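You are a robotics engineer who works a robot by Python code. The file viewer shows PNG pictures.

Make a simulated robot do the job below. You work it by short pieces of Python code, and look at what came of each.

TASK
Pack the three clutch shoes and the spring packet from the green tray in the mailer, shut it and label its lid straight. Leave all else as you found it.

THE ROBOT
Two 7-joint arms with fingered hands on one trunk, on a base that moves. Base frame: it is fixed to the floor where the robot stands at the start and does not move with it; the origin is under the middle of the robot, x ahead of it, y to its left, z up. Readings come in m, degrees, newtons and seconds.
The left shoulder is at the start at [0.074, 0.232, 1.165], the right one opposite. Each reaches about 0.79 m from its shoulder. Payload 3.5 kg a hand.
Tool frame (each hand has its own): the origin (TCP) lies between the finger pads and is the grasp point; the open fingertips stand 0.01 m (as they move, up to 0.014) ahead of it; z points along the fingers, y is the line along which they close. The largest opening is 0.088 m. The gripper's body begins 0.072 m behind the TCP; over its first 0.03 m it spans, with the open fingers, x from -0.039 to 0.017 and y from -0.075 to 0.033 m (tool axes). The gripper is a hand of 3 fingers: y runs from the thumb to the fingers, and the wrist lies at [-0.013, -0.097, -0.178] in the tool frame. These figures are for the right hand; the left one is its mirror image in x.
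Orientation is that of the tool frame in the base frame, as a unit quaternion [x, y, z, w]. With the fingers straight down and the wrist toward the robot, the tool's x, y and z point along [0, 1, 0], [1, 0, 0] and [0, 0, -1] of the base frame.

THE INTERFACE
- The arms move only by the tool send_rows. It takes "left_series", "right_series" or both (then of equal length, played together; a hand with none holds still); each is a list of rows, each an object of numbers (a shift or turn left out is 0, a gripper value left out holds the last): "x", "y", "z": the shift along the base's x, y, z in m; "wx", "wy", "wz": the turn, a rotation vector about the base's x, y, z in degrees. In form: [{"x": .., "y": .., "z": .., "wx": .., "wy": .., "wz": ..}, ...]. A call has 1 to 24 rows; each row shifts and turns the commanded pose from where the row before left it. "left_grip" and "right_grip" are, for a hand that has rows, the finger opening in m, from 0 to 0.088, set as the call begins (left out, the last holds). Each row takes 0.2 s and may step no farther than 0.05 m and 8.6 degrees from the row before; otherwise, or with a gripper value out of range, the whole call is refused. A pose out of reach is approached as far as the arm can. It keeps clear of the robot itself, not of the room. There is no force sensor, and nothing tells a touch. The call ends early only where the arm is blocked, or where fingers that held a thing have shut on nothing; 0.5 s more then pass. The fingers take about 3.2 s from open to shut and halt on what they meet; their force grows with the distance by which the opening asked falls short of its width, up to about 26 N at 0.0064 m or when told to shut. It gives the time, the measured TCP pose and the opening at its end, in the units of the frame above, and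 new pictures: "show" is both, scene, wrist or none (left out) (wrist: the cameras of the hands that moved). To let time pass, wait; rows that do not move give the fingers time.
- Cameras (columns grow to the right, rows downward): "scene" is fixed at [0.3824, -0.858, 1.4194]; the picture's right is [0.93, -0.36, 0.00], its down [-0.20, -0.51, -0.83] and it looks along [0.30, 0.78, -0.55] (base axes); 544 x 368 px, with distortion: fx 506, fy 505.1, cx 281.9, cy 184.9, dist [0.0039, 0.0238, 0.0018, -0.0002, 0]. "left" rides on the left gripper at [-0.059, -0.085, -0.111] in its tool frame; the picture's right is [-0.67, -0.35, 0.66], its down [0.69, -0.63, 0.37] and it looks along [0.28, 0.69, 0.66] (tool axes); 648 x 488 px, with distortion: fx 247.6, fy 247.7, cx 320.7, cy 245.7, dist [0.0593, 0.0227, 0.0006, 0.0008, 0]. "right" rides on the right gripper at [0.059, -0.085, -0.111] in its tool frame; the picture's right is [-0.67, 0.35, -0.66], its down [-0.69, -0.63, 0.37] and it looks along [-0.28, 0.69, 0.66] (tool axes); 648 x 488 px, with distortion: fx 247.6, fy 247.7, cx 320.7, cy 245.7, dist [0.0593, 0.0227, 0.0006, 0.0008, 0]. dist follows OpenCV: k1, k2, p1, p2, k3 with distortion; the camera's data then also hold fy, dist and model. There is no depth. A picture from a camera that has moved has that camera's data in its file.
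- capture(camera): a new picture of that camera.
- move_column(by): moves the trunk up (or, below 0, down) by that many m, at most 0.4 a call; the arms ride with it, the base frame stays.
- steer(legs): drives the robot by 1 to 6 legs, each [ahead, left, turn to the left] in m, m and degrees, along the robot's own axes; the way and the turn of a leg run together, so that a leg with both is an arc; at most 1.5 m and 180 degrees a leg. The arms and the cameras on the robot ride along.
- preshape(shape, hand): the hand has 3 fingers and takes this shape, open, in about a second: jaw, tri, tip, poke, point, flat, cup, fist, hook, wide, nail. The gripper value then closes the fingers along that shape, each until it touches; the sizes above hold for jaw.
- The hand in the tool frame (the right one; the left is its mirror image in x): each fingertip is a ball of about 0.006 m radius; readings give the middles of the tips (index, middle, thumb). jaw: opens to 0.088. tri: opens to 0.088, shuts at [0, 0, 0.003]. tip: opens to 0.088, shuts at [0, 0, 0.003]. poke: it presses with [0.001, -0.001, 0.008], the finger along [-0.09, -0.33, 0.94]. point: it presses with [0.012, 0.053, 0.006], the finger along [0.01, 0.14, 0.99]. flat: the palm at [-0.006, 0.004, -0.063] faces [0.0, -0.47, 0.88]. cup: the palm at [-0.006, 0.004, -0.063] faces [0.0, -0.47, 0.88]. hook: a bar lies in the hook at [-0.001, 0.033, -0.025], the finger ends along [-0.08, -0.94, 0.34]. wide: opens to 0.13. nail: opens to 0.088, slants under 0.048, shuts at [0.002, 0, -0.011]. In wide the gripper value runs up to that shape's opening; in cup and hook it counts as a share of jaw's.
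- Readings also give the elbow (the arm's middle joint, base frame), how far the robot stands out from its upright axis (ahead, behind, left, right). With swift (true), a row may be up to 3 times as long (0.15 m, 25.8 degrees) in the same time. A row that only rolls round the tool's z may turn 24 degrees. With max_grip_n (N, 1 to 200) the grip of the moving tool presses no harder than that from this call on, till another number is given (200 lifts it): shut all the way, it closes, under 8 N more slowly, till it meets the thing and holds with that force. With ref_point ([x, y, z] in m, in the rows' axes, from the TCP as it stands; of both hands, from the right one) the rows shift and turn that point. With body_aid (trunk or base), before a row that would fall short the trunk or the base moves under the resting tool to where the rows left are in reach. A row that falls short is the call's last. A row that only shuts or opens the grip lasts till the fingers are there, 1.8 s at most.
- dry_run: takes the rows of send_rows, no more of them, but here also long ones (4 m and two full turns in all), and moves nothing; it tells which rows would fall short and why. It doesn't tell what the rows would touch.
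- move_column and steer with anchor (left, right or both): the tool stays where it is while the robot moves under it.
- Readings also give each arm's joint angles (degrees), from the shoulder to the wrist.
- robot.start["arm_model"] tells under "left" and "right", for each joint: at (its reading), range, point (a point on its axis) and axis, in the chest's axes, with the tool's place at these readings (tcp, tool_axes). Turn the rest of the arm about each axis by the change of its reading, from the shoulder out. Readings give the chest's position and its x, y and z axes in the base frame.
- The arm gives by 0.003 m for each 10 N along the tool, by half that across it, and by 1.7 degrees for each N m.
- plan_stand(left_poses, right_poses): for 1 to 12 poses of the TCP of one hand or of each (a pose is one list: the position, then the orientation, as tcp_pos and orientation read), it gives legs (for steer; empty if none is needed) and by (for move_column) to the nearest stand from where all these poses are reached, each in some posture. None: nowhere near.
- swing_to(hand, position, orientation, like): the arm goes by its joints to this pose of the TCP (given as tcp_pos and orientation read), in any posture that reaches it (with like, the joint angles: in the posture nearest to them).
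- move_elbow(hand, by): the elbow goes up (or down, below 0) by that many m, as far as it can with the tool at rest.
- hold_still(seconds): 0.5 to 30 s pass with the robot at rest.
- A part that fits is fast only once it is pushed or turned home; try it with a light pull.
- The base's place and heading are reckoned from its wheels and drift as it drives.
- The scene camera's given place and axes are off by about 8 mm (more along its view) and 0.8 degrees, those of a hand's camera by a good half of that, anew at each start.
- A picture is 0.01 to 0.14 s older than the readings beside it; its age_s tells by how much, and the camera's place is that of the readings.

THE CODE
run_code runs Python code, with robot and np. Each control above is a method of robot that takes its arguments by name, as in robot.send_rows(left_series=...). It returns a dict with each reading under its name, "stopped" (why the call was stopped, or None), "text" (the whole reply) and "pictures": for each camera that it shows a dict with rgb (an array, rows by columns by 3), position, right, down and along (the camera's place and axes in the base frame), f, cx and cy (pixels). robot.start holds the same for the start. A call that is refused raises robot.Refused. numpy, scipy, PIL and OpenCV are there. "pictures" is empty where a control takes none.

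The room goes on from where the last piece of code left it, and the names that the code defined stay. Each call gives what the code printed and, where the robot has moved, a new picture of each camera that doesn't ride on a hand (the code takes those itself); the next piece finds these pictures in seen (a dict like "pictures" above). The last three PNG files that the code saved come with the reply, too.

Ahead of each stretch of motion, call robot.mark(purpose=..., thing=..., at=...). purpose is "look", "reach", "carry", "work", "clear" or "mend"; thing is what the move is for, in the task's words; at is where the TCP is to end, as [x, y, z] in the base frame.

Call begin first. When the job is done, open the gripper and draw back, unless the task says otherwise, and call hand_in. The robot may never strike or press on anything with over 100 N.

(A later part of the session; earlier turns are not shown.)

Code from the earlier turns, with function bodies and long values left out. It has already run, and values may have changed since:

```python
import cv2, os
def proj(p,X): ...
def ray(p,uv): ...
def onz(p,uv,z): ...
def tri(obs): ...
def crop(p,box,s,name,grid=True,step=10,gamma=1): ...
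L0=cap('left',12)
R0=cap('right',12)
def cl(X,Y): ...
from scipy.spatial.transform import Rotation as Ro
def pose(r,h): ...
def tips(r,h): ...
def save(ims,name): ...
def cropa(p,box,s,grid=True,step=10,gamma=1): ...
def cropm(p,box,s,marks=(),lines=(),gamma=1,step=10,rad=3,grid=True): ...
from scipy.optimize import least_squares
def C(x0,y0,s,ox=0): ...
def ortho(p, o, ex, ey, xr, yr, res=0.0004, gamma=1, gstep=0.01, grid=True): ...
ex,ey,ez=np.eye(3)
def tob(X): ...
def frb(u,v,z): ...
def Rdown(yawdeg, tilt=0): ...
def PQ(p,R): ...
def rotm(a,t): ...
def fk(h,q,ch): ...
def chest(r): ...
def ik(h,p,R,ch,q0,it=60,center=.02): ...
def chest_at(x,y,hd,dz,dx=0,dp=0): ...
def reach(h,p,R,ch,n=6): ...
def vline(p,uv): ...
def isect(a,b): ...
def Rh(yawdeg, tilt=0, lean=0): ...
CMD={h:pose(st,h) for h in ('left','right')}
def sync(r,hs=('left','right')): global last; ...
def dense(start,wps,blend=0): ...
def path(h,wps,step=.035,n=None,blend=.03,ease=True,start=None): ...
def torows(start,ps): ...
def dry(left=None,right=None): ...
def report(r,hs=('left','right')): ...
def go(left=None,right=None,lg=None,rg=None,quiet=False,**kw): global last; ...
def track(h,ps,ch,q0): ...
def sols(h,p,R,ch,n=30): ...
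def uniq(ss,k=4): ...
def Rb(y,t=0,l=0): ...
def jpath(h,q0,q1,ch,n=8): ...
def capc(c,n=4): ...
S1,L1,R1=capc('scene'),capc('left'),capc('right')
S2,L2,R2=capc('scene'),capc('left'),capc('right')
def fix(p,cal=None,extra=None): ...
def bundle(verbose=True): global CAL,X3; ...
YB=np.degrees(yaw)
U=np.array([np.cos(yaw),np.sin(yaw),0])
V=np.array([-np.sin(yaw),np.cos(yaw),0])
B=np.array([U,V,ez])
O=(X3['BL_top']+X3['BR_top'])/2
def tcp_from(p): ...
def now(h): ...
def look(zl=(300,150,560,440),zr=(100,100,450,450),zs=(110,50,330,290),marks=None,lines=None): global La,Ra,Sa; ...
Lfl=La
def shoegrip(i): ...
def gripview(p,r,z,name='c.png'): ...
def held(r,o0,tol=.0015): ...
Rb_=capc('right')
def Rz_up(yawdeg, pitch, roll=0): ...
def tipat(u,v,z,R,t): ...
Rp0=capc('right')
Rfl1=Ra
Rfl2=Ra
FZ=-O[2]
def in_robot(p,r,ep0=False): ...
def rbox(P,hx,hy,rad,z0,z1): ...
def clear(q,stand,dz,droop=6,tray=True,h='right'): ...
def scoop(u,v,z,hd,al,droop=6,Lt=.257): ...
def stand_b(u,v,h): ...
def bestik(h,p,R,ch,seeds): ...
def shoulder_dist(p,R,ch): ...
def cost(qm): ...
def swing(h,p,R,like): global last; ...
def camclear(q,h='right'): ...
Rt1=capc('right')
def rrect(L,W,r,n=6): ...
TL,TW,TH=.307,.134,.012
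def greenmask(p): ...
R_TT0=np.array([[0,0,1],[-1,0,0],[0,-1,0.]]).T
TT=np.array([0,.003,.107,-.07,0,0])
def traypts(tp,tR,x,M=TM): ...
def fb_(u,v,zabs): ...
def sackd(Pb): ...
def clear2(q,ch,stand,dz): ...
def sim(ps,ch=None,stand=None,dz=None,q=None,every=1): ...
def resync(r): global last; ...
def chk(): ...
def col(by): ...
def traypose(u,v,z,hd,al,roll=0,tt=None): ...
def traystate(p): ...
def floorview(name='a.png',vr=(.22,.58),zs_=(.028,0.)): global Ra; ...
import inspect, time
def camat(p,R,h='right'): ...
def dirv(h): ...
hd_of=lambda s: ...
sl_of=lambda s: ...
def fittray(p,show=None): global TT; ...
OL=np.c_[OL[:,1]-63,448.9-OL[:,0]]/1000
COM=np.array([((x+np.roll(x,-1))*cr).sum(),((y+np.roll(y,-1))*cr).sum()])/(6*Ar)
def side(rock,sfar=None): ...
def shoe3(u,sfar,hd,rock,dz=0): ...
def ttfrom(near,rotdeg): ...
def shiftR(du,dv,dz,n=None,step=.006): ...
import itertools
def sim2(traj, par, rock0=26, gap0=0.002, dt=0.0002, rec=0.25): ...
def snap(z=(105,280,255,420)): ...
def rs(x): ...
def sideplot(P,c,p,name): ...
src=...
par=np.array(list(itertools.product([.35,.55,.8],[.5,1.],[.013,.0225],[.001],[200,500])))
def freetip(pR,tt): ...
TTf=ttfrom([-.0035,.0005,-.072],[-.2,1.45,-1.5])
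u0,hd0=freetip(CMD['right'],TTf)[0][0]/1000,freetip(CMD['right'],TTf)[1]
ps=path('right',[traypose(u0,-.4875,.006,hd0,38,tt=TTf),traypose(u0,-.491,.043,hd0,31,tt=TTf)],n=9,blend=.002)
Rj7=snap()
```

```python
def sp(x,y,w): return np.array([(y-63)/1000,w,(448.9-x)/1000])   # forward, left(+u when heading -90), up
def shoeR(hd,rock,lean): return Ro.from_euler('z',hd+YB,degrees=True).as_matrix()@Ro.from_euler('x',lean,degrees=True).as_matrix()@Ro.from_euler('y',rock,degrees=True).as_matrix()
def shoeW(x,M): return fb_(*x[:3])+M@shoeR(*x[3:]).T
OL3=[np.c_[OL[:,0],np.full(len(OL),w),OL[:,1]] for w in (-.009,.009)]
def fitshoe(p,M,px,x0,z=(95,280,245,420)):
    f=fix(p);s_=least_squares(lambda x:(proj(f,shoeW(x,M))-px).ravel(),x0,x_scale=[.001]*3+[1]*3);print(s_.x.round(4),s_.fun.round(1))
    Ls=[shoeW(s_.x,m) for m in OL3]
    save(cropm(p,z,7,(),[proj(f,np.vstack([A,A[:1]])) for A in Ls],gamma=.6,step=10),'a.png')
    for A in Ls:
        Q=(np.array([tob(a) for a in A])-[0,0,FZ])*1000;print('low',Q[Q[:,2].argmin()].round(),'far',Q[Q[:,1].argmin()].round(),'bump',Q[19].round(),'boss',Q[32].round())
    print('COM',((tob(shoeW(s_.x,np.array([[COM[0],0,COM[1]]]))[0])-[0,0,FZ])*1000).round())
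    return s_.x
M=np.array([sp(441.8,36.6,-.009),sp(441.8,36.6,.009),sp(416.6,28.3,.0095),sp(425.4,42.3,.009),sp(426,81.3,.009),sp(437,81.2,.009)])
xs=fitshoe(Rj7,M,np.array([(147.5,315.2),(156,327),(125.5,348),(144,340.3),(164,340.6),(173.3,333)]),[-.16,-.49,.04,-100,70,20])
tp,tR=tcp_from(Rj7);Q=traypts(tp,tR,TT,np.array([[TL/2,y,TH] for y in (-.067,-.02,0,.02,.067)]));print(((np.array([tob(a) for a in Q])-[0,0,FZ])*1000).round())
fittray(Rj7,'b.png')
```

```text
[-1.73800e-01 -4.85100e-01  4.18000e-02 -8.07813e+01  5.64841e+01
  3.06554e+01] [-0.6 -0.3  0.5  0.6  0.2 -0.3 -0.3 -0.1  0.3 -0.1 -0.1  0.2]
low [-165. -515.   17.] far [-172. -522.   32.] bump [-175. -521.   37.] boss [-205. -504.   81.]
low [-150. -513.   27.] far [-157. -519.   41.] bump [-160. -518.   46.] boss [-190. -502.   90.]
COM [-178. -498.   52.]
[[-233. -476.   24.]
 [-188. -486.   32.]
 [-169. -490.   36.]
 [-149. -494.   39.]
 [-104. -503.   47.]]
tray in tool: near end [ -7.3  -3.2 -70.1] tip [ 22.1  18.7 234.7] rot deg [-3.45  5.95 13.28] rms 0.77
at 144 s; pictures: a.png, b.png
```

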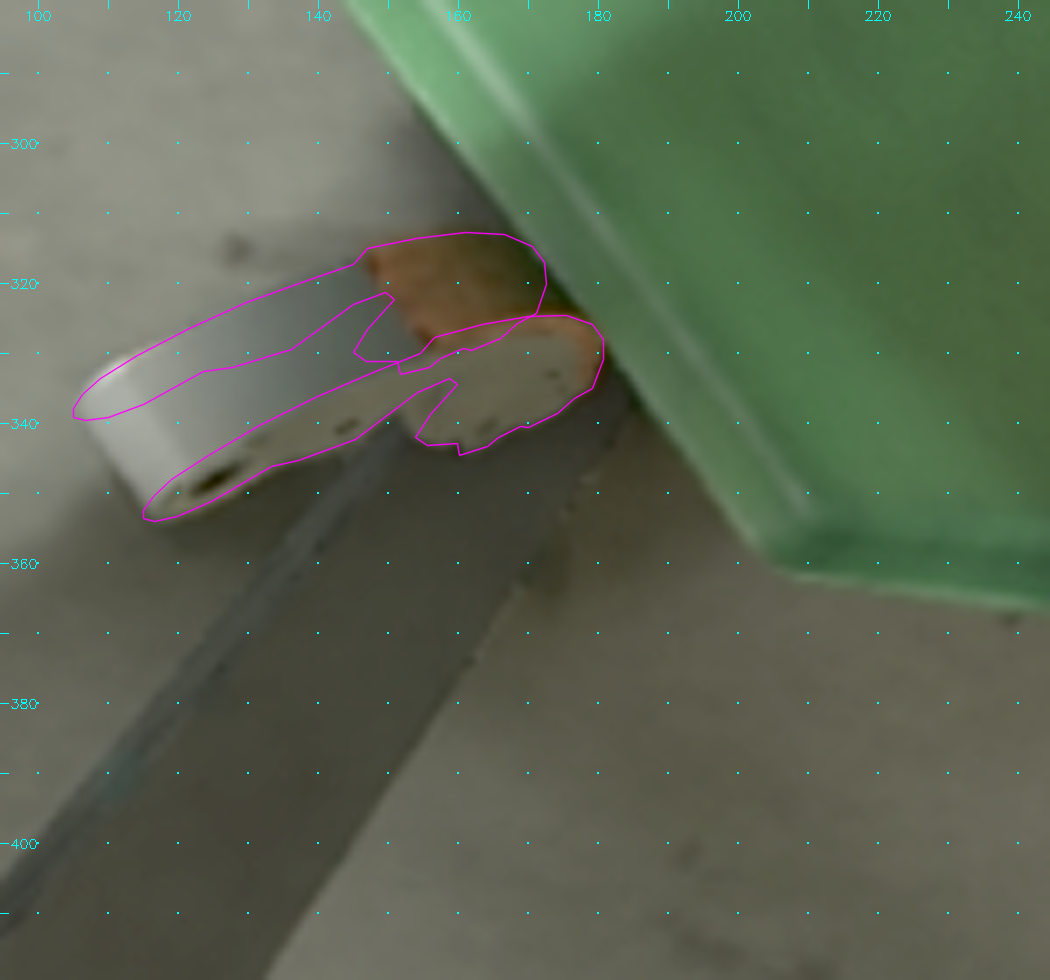

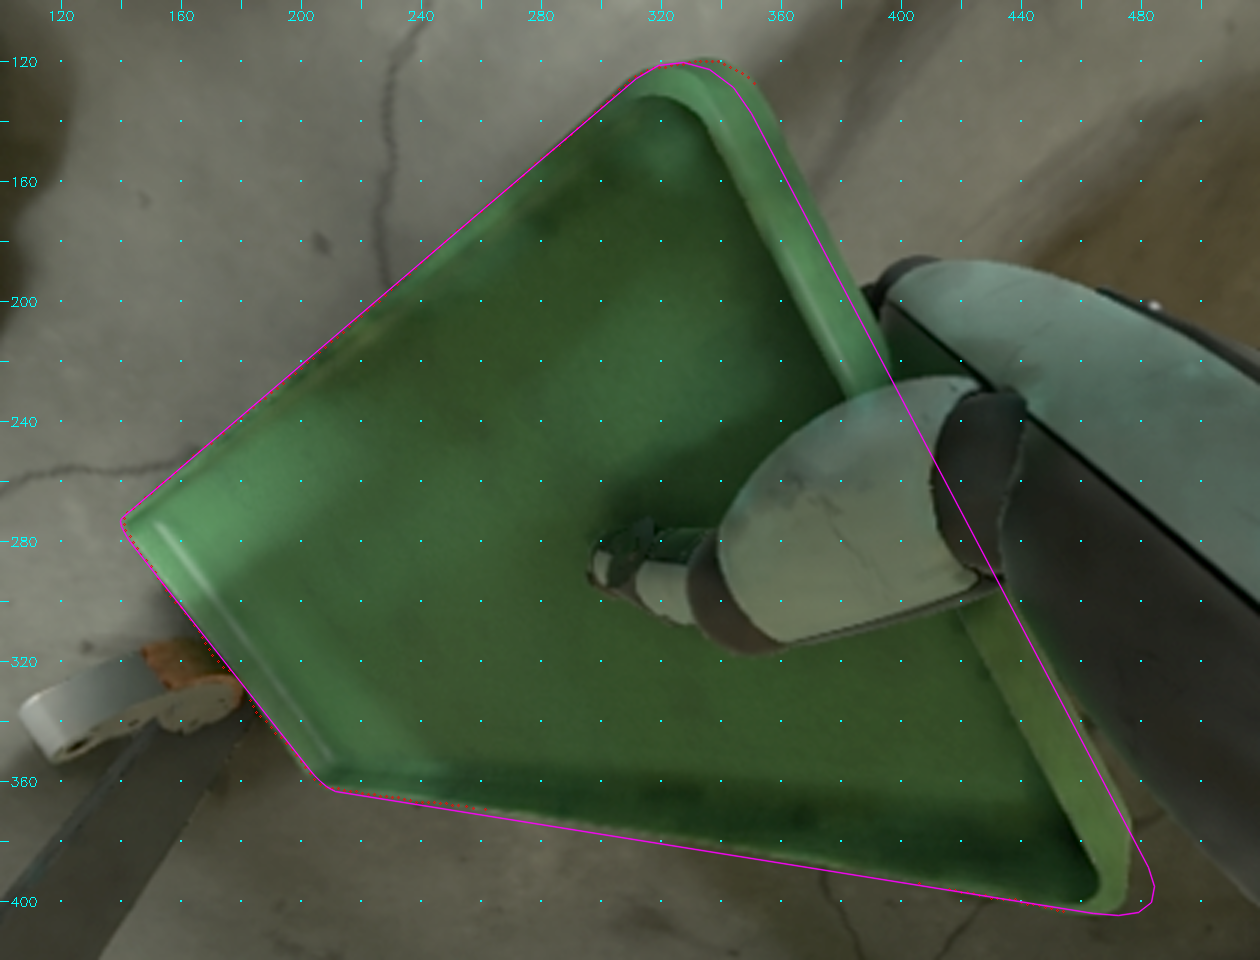

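```python
src4=src.replace("def sim3(traj,par,rock0=55.6,gap0=0.,","def sim4(traj,par,rock0=56,gap0=0.,zf=.021,").replace("X=np.c_[-gap0-Q[...,0].max(1),-Q[...,1].min(1)]","X=np.c_[-gap0-Q[...,0].max(1),zf-Q[...,1].min(1)]").replace("h0=.0015*np.sin(al)","h0=traj[0][2]+.0015*np.sin(al)")
exec(src4)
par=np.array([(a,b,c_,.001,1500) for a,b in ((.25,.25),(.35,.35),(.5,.3),(.5,.5),(.7,.4),(.7,.7)) for c_ in (.014,.0225)])
for fw in (.005,.010,.015):
    tr=[(0,0,.018,35),(.2,0,.018,35),(.9,fw,0,37),(1.1,fw,0,37),(1.6,.022,-.002,37),(1.9,.022,-.002,37)]
    o,Fm=sim4(tr,par)
    for i,p in enumerate(par): print(p[:3].round(3).tolist(),' | '.join('%3.0f %3.0f %2.0f'%tuple(a) for a in o[:,i]),' F%.1f'%Fm[i])
    print()
print(freetip(CMD['right'],TT),freetip(CMD['right'],TTf))
```

```text
[0.25, 0.25, 0.014]  50   1 22 |  21  17 12 |  21  17 12 |  42  28 12 |  42  28 12  F3.3
[0.25, 0.25, 0.022]  78 -16  7 |  72 -10  1 |  73 -10  1 |  18  27 18 |  18  27 18  F9.4
[0.35, 0.35, 0.014]  50   1 22 |  17  17 15 |  18  17 14 |  42  28 12 |  42  28 12  F3.3
[0.35, 0.35, 0.022]  78 -16  7 |  69  -9  2 |  70  -9  2 |  78  -9  4 |  78  -9  4  F28.2
[0.5, 0.3, 0.014]  48   2 23 |  17  17 15 |  18  17 14 |  37  29 15 |  42  28 12  F3.3
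[0.5, 0.3, 0.022]  78 -16  8 |  78 -12 -0 |  78 -12 -0 |  78 -11 -0 |  78 -11  0  F32.0
[0.5, 0.5, 0.014]  50   2 22 |  11  18 18 |  11  18 18 |  24  33 24 |  46  27 11  F3.3
[0.5, 0.5, 0.022]  78 -16  8 |  63  -7  4 |  64  -7  4 |  71  -6  5 |  71  -6  5  F27.8
[0.7, 0.4, 0.014]  40   6 26 |   7  19 21 |   7  19 21 |  19  34 27 |  45  28 11  F3.3
[0.7, 0.4, 0.022]  78 -16  8 |  63  -9  1 |  63  -9  1 |  70  -8  2 |  70  -8  2  F32.4
[0.7, 0.7, 0.014]  38   7 27 |   7  19 21 |   7  19 21 |  19  34 27 |  44  28 12  F3.3
[0.7, 0.7, 0.022]  57  -9 20 |  28   7 18 |  28   7 18 |  17  27 18 |  17  27 18  F3.3

[0.25, 0.25, 0.014]  50   1 22 |  27  20 12 |  28  20 12 |  42  28 12 |  42  28 12  F3.3
[0.25, 0.25, 0.022]  78 -16  7 |  78  -8  5 |  78  -9  5 |  18  27 18 |  18  27 18  F9.0
[0.35, 0.35, 0.014]  50   1 22 |  23  21 15 |  28  20 12 |  42  28 12 |  42  28 12  F3.3
[0.35, 0.35, 0.022]  78 -16  7 |  73  -7  5 |  73  -7  5 |  75  -7  5 |  75  -7  5  F26.4
[0.5, 0.3, 0.014]  48   2 23 |  17  22 19 |  18  22 18 |  32  31 19 |  47  27 10  F3.3
[0.5, 0.3, 0.022]  78 -16  8 |  74 -11  0 |  74 -11  0 |  75 -10  0 |  75 -10  0  F32.3
[0.5, 0.5, 0.014]  50   2 22 |  17  22 19 |  17  22 19 |  27  33 22 |  47  27 10  F3.3
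[0.5, 0.5, 0.022]  78 -16  8 |  69  -6  6 |  69  -6  6 |  70  -5  6 |  70  -5  6  F26.8
[0.7, 0.4, 0.014]  40   6 26 |   8  24 24 |   8  24 24 |  17  35 28 |  17  35 28  F3.3
[0.7, 0.4, 0.022]  78 -16  8 |  65  -7  4 |  65  -7  4 |  65  -6  4 |  65  -6  4  F31.2
[0.7, 0.7, 0.014]  38   7 27 |   8  24 24 |   8  24 24 |  17  35 28 |  17  35 28  F3.3
[0.7, 0.7, 0.022]  57  -9 20 |  30  11 18 |  30  11 18 |  16  27 19 |  16  27 19  F3.3

[0.25, 0.25, 0.014]  50   1 22 |  33  23 12 |  33  23 12 |  42  28 12 |  42  28 12  F3.3
[0.25, 0.25, 0.022]  78 -16  7 |  51   8 15 |  12  23 18 |  18  27 18 |  18  27 18  F8.9
[0.35, 0.35, 0.014]  50   1 22 |  23  26 19 |  34  23 12 |  42  28 12 |  42  28 12  F3.3
[0.35, 0.35, 0.022]  78 -16  7 |  72  -6  6 |  73  -6  6 |  74  -6  6 |  74  -6  6  F25.8
[0.5, 0.3, 0.014]  48   2 23 |  23  26 19 |  34  23 12 |  42  28 12 |  42  28 12  F3.3
[0.5, 0.3, 0.022]  78 -16  8 |  71  -9  2 |  71  -9  2 |  72  -8  3 |  72  -8  3  F31.1
[0.5, 0.5, 0.014]  50   2 22 |  20  27 20 |  20  27 20 |  26  33 22 |  26  33 22  F3.3
[0.5, 0.5, 0.022]  78 -16  8 |  69  -5  6 |  69  -5  6 |  69  -5  6 |  69  -5  6  F26.4
[0.7, 0.4, 0.014]  40   6 26 |   9  29 27 |   9  29 27 |  14  35 29 |  37  30 16  F3.3
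[0.7, 0.4, 0.022]  78 -16  8 |  64  -6  5 |  64  -6  5 |  64  -5  5 |  64  -5  5  F30.6
[0.7, 0.7, 0.014]  38   7 27 |   9  29 27 |   9  29 27 |  14  35 30 |  14  35 30  F3.3
[0.7, 0.7, 0.022]  57  -9 20 |  31  15 19 |  11  23 18 |  15  27 20 |  15  27 20  F3.3

(array([-165.2, -482.3,   27.8]), np.float64(-101.6), np.float64(34.9), np.float64(23.1)) (array([-148., -491.,   43.]), np.float64(-89.8), np.float64(31.0), np.float64(0.0))
at 144 s; pictures: none, as the robot has not moved
```

```python
def movetip(d,dslant=0,droll=0,dyaw=0,start=None):
    p,R=start or CMD['right'];Rm_=Ro.from_rotvec(TT[3:]).as_matrix()@R_TT0;t=TT[:3]+Rm_[:,0]*(TL/2-.002)
    tip=p+R@t;ax=R@Rm_[:,0];hz=np.cross(ez,ax);hz/=np.linalg.norm(hz)
    R2_=rotm(ez,np.radians(dyaw))@rotm(hz,np.radians(dslant))@rotm(ax,np.radians(droll))@R
    return tip+U*d[0]+V*d[1]+ez*d[2]-R2_@t,R2_
g=movetip([.006,-.009,-.019],dslant=2,droll=-8)
print(freetip(g,TT),tob(g[0]))
assert abs(freetip(g,TT)[3])<12
ps=path('right',[g],n=5);sim(ps,every=4);assert dry(None,ps)['text'].startswith('every row')
robot.mark(purpose='mend',thing='fallen clutch shoe',at=[float(x) for x in ps[-1][0]])
r=go(None,ps)
Rj8=snap((95,250,255,400))
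```

```text
(array([-159.2, -491.3,    8.8]), np.float64(-97.1), np.float64(36.9), np.float64(7.7)) [-0.14452355 -0.30558669 -0.65308699]
0 [-0.15 -0.29  0.16] [ 46.  23. -72.  47.  36. -64.  -6.] 0.0 {'base': 0.095, 'bel': 0.12, 'tab': 0.046, 'apr': 0.067, 'leg': 0.029, 'sack': 0.026, 'floor': 0.013}
4 [-0.14 -0.31  0.15] [ 48.  22. -71.  40.  42. -58. -21.] 0.0 {'base': 0.108, 'bel': 0.117, 'tab': 0.043, 'apr': 0.063, 'leg': 0.021, 'sack': 0.029, 'floor': 0.004}
every row is in reach
right fingertips at the last pose, as now bent (base frame): [[0.493, -0.359, 0.14], [0.508, -0.355, 0.143], [0.499, -0.363, 0.153]]
t 145.7 stopped None
right [ 0.4993 -0.3601  0.1502] box [-148.9 -306.5 -654.1] err mm [-4.1 -1.8 -1. ] deg [-0.5  0.3 -0.3] open 0.0034 q [47.7, 22.7, -72.9, 41.3, 42.3, -59.1, -19.1] elbow [0.4176, -0.3725, 0.5825]
tray in tool: near end [ -5.4   0.4 -70.5] tip [ 7.700e+00 -1.000e-01  2.363e+02] rot deg [0.17 2.45 3.87] rms 0.86
tip [-147.1 -503.4   22.9] corner z [19.9 25.8] heading -89.1 slant 32.8
[[0.004, 0.0088, 0.0029], [-0.0099, 0.0072, 0.0025], [0.0004, -0.0044, 0.0023]]
at 146 s; pictures: scene, b.png
```

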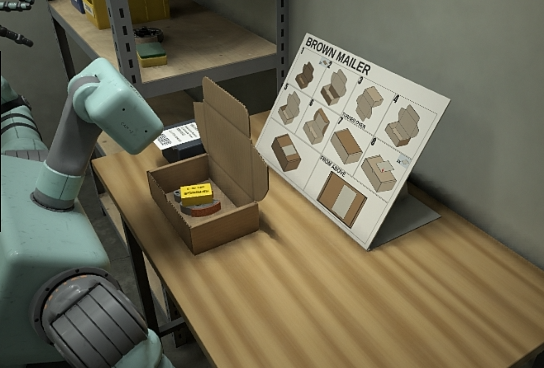

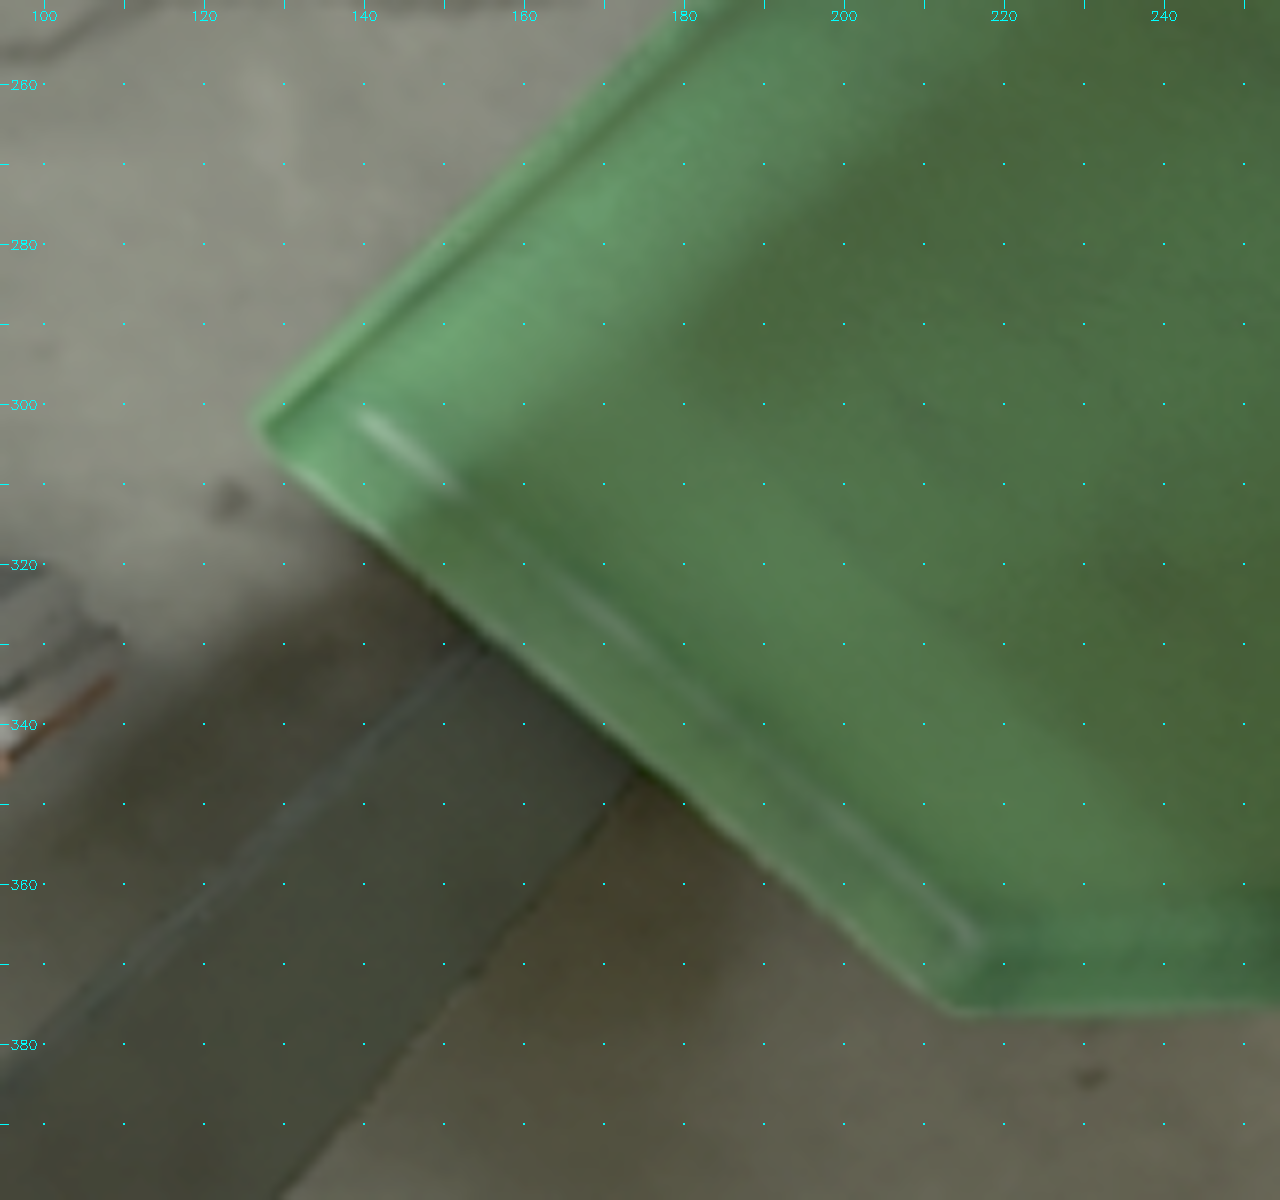

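```python
save(cropm(Rj8,(0,100,400,488),3,(),(),gamma=.6,step=50),'a.png')
save(cropm(Rj8,(40,290,160,390),10,(),(),gamma=.6,step=10),'b.png')
save(ortho(fix(Rj8),O+ez*FZ,-V,U,(.40,1.0),(-.45,.05),.0005,gamma=.5),'c.png')
```

```text
at 146 s; pictures: a.png, b.png, c.png
```

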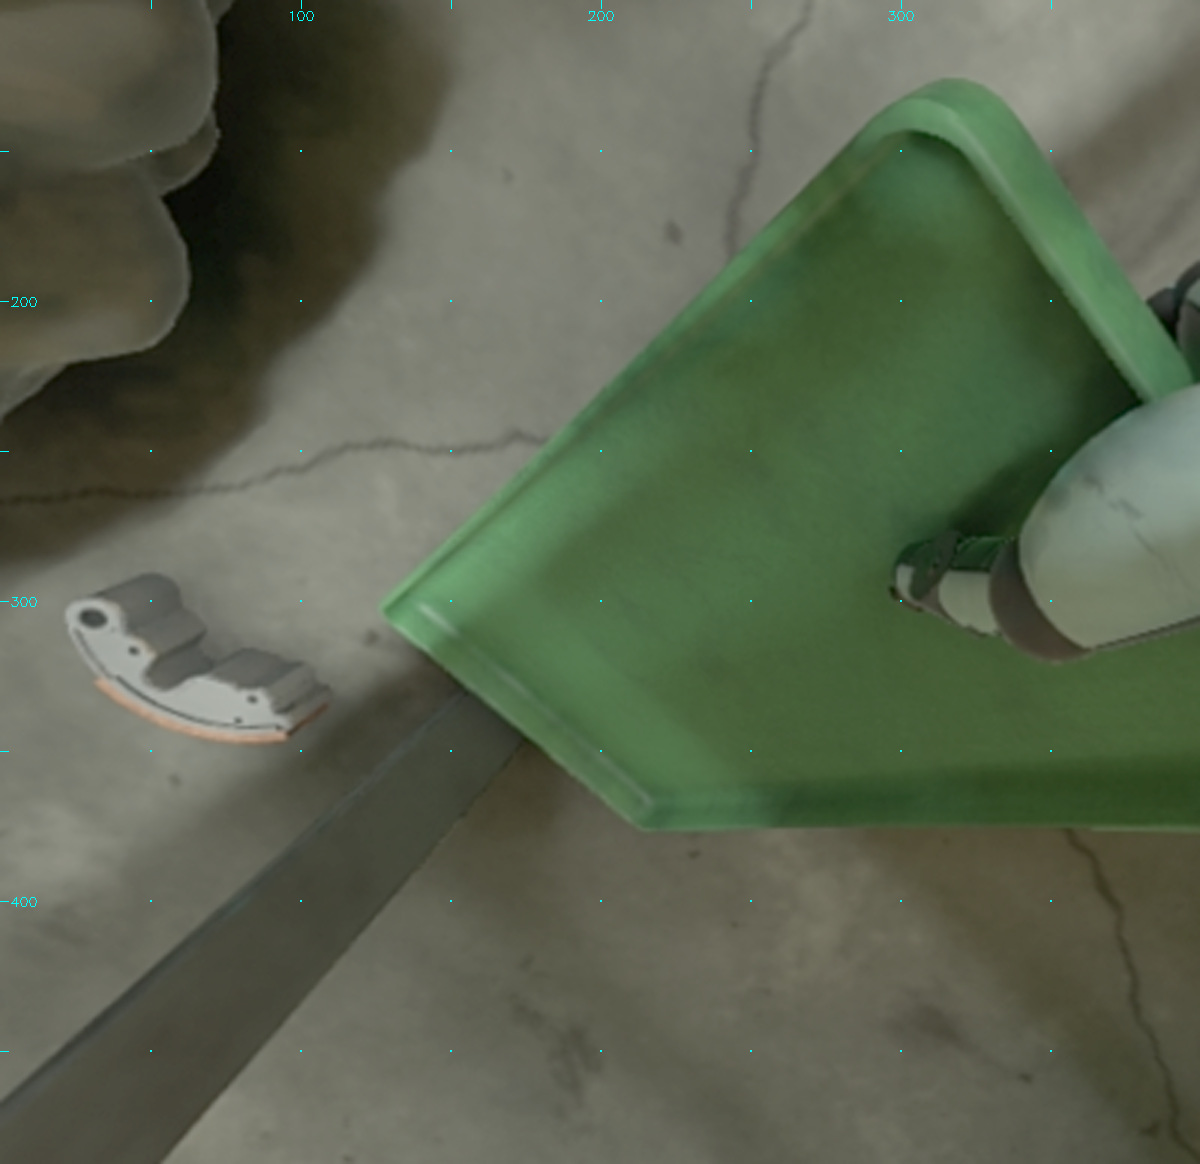

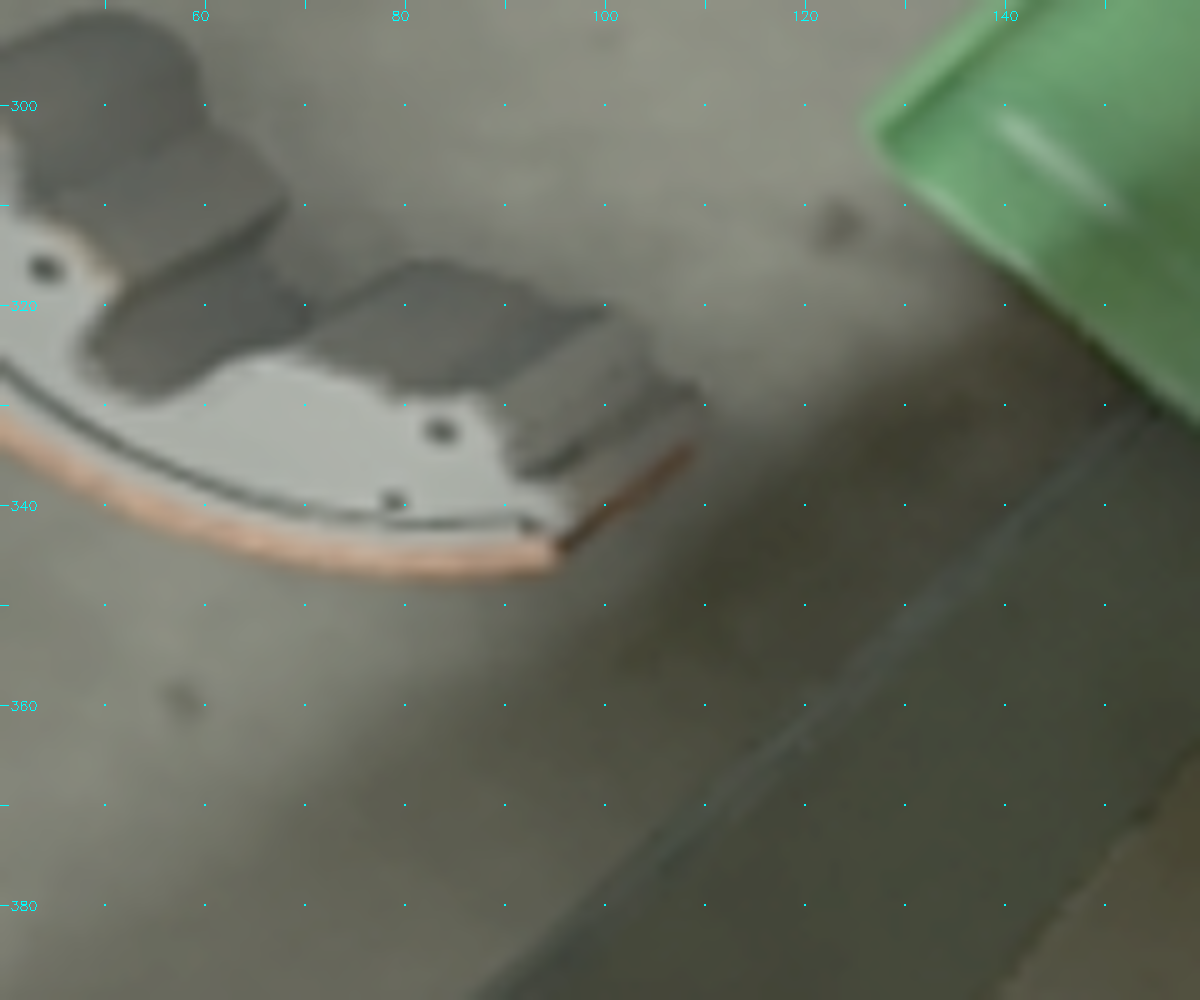

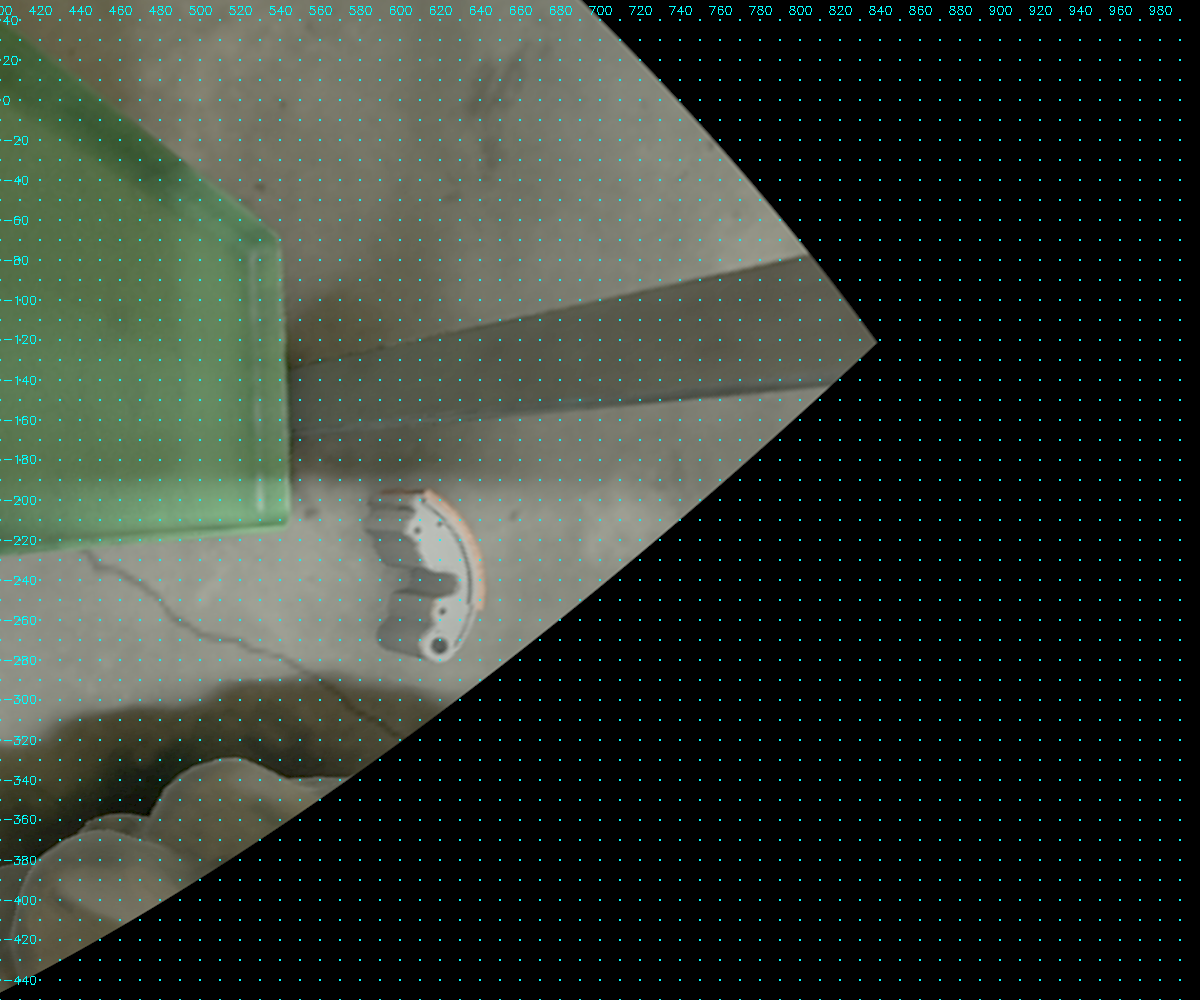

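```python
g_=lambda p:(255*(p['rgb']/255.)**.6).astype(np.uint8)
save(np.vstack([np.hstack([g_(Rfl1),g_(Rfl2)]),np.hstack([g_(Rt1),g_(Rb_)])]),'a.png')
save(np.vstack([np.hstack([g_(R0),g_(Rp0)]),np.hstack([g_(Rj8),g_(Lfl)])]),'b.png')
for n in 'Rfl1 Rfl2 Rt1 Rb_ R0 Rp0 Rj8 Lfl'.split():
    p=globals()[n];print(n,(tob(p['position'])-[0,0,FZ]).round(3),(B@np.array(p['along'])).round(2))
```

```text
Rfl1 [-0.218 -0.432  0.935] [ 0.7   0.08 -0.71]
Rfl2 [-0.397 -0.43   0.935] [ 0.7   0.08 -0.71]
Rt1 [-0.357 -0.482  0.882] [ 0.7   0.29 -0.65]
Rb_ [-0.036 -0.381  0.947] [ 0.73  0.45 -0.51]
R0 [-0.383 -0.28   1.093] [ 0.62 -0.42 -0.66]
Rp0 [-0.107 -0.431  0.936] [ 0.7   0.08 -0.71]
Rj8 [-0.199 -0.265  0.285] [ 0.23 -0.15 -0.96]
Lfl [-0.258  0.328  1.247] [ 0.63 -0.68 -0.38]
at 146 s; pictures: a.png, b.png
```

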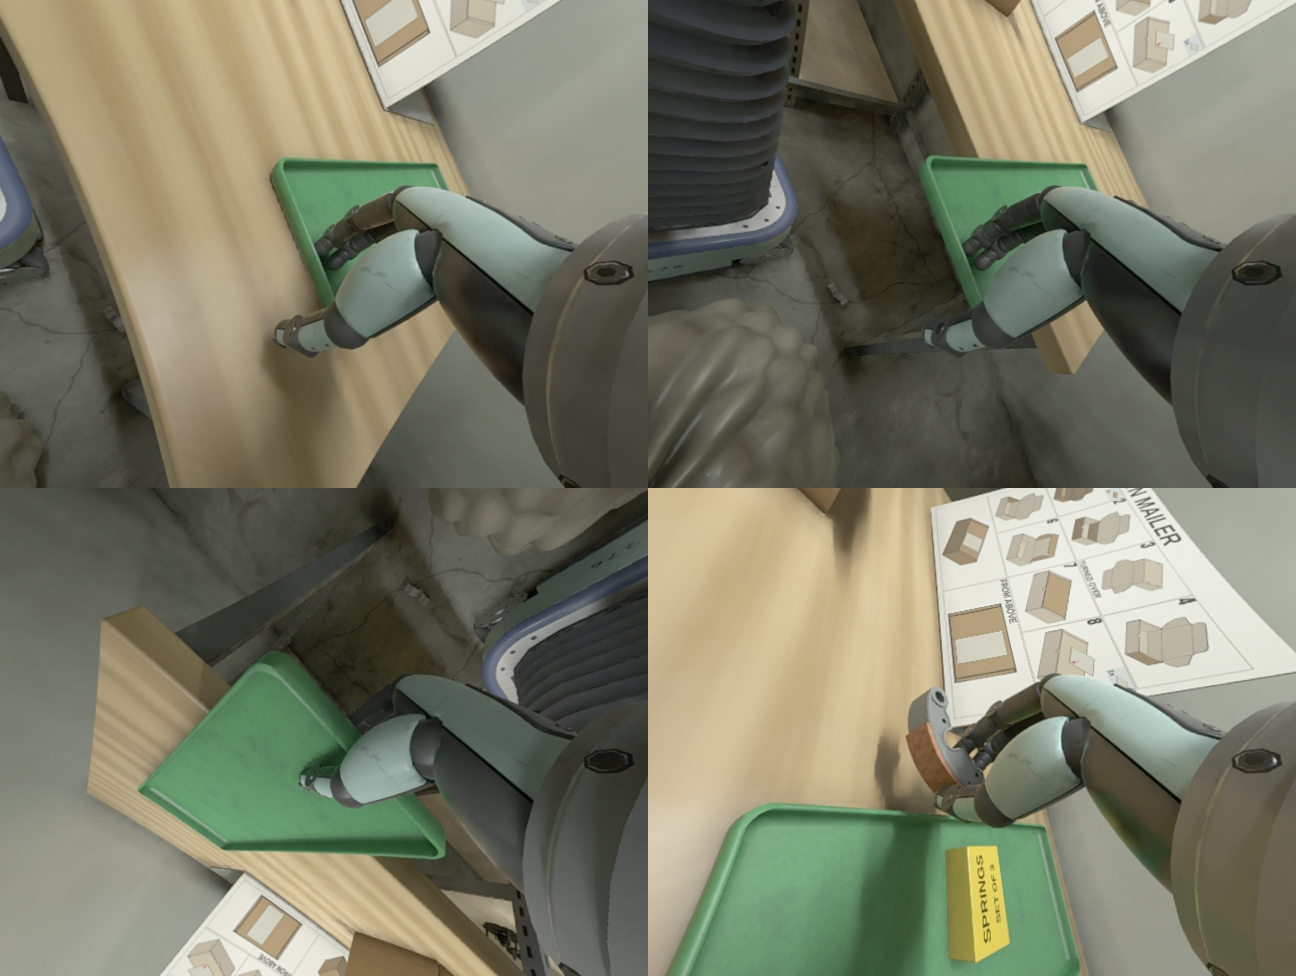

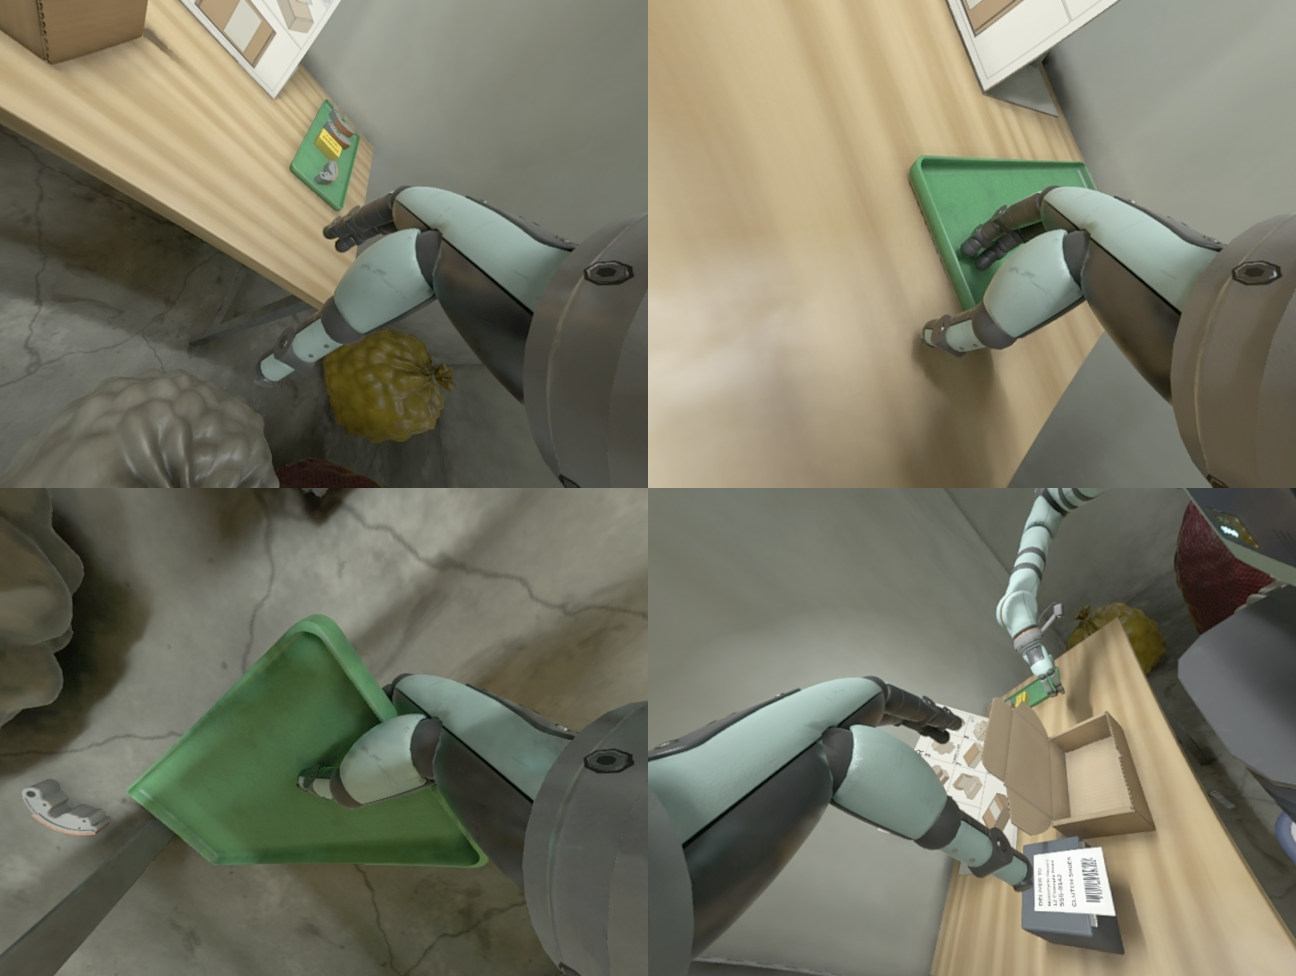

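```python
sil={'Rj8':[(-400,-400),(40,-400),(20,0),(28,28),(55,50),(75,75),(83,92),(72,101),(70,125),(72,142),(55,163),(62,190),(55,210),(25,220),(0,235),(-400,500)],
'Rfl1':[(-400,300),(0,390),(12,398),(15,415),(32,422),(41,445),(38,462),(25,475),(25,488),(25,900),(-400,900)],
'Rfl2':[(-400,330),(0,322),(30,310),(60,303),(85,298),(105,308),(135,318),(155,332),(172,350),(183,380),(185,410),(188,440),(185,470),(178,488),(178,900),(-400,900)],
'Rt1':[(425,-400),(425,0),(440,25),(465,45),(490,60),(520,65),(560,60),(600,40),(648,20),(1000,20),(1000,-400)],
'R0':[(-100,900),(0,488),(20,450),(45,418),(80,395),(110,380),(150,372),(180,368),(215,385),(240,400),(262,425),(268,455),(280,488),(300,900)]}
uu,ss,zz=np.meshgrid(np.arange(-.42,-.2,.003),np.arange(.32,.72,.02),np.arange(.02,.56,.04),indexing='ij')
Pw=O+uu.reshape(-1,1)*U-ss.reshape(-1,1)*V+(zz.reshape(-1,1)+FZ)*ez;inside=np.ones(len(Pw),bool)
for n,poly in sil.items():
    f=fix(globals()[n]);m=np.zeros((488,648),np.uint8);cv2.fillPoly(m,[np.array(poly)],1)
    uv=proj(f,Pw);d=Pw-f['position'];ok=(d@f['along']>.5*np.linalg.norm(d,axis=1))&(uv[:,0]>=0)&(uv[:,0]<647)&(uv[:,1]>=0)&(uv[:,1]<487)
    ii=np.where(ok)[0];inside[ii]&=m[uv[ii,1].round().astype(int),uv[ii,0].round().astype(int)]>0
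VH=inside.reshape(uu.shape);um=np.where(VH,uu,-.999).max(0)
print('s\\z ',' '.join('%4d'%round(z*1000) for z in zz[0,0]))
for j in range(um.shape[0]): print('%3d '%round(ss[0,j,0]*1000),' '.join('%4d'%round(a*1000) for a in um[j]))
print('shoe',[ (tob(onz(fix(Rj8),px,.018))[:2]*1000).round(1).tolist() for px in [(31,305.5),(44,316.3),(83.5,332.5),(78.7,339.7),(95,345.5)]])
```

```text
s\z    20   60  100  140  180  220  260  300  340  380  420  460  500  540
320  -405 -405 -399 -396 -396 -393 -390 -396 -999 -999 -999 -999 -999 -999
340  -408 -384 -366 -369 -363 -363 -360 -363 -369 -375 -999 -999 -999 -999
360  -420 -390 -345 -342 -342 -342 -339 -348 -354 -360 -369 -375 -405 -999
380  -396 -345 -324 -327 -327 -327 -327 -330 -336 -345 -351 -360 -366 -375
400  -372 -333 -315 -315 -315 -315 -318 -318 -324 -327 -333 -342 -348 -357
420  -360 -327 -312 -309 -306 -306 -306 -309 -315 -321 -324 -330 -336 -342
440  -351 -312 -306 -300 -297 -297 -300 -303 -309 -315 -318 -324 -327 -333
460  -345 -309 -306 -303 -297 -294 -294 -297 -303 -306 -312 -318 -321 -327
480  -327 -309 -300 -297 -291 -285 -291 -294 -300 -303 -309 -312 -318 -327
500  -324 -312 -291 -288 -285 -285 -288 -294 -297 -303 -306 -312 -318 -327
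520  -330 -303 -291 -288 -282 -279 -282 -288 -294 -300 -306 -312 -321 -330
540  -330 -294 -288 -285 -285 -282 -285 -291 -297 -303 -309 -318 -324 -333
560  -324 -294 -291 -291 -297 -297 -291 -291 -300 -306 -312 -321 -330 -336
580  -309 -309 -309 -306 -300 -288 -288 -294 -300 -309 -315 -324 -333 -345
600  -318 -315 -303 -294 -282 -285 -291 -297 -306 -312 -318 -330 -339 -354
620  -309 -297 -285 -276 -282 -288 -294 -300 -306 -315 -324 -336 -348 -360
640  -291 -279 -270 -276 -282 -291 -297 -303 -312 -321 -336 -342 -354 -381
660  -270 -264 -273 -279 -285 -291 -300 -306 -318 -336 -339 -351 -375 -405
680  -261 -270 -276 -282 -288 -294 -303 -315 -333 -336 -348 -369 -399 -420
700  -264 -273 -279 -285 -291 -300 -312 -327 -333 -345 -363 -393 -414 -999
shoe [[-267.7, -596.9], [-251.8, -598.7], [-214.0, -587.0], [-210.8, -597.6], [-194.8, -591.4]]
at 146 s; pictures: none, as the robot has not moved
```

```python
La=capc('left',6);Sa=capc('scene',12)
save(np.vstack([np.hstack([g_(La),g_(L0)]),np.hstack([g_(L1),g_(L2)])]),'a.png')
save(cropm(Sa,(40,0,300,110),5,(),(),gamma=.7,step=20),'b.png')
```

```text
at 146 s; pictures: a.png, b.png
```

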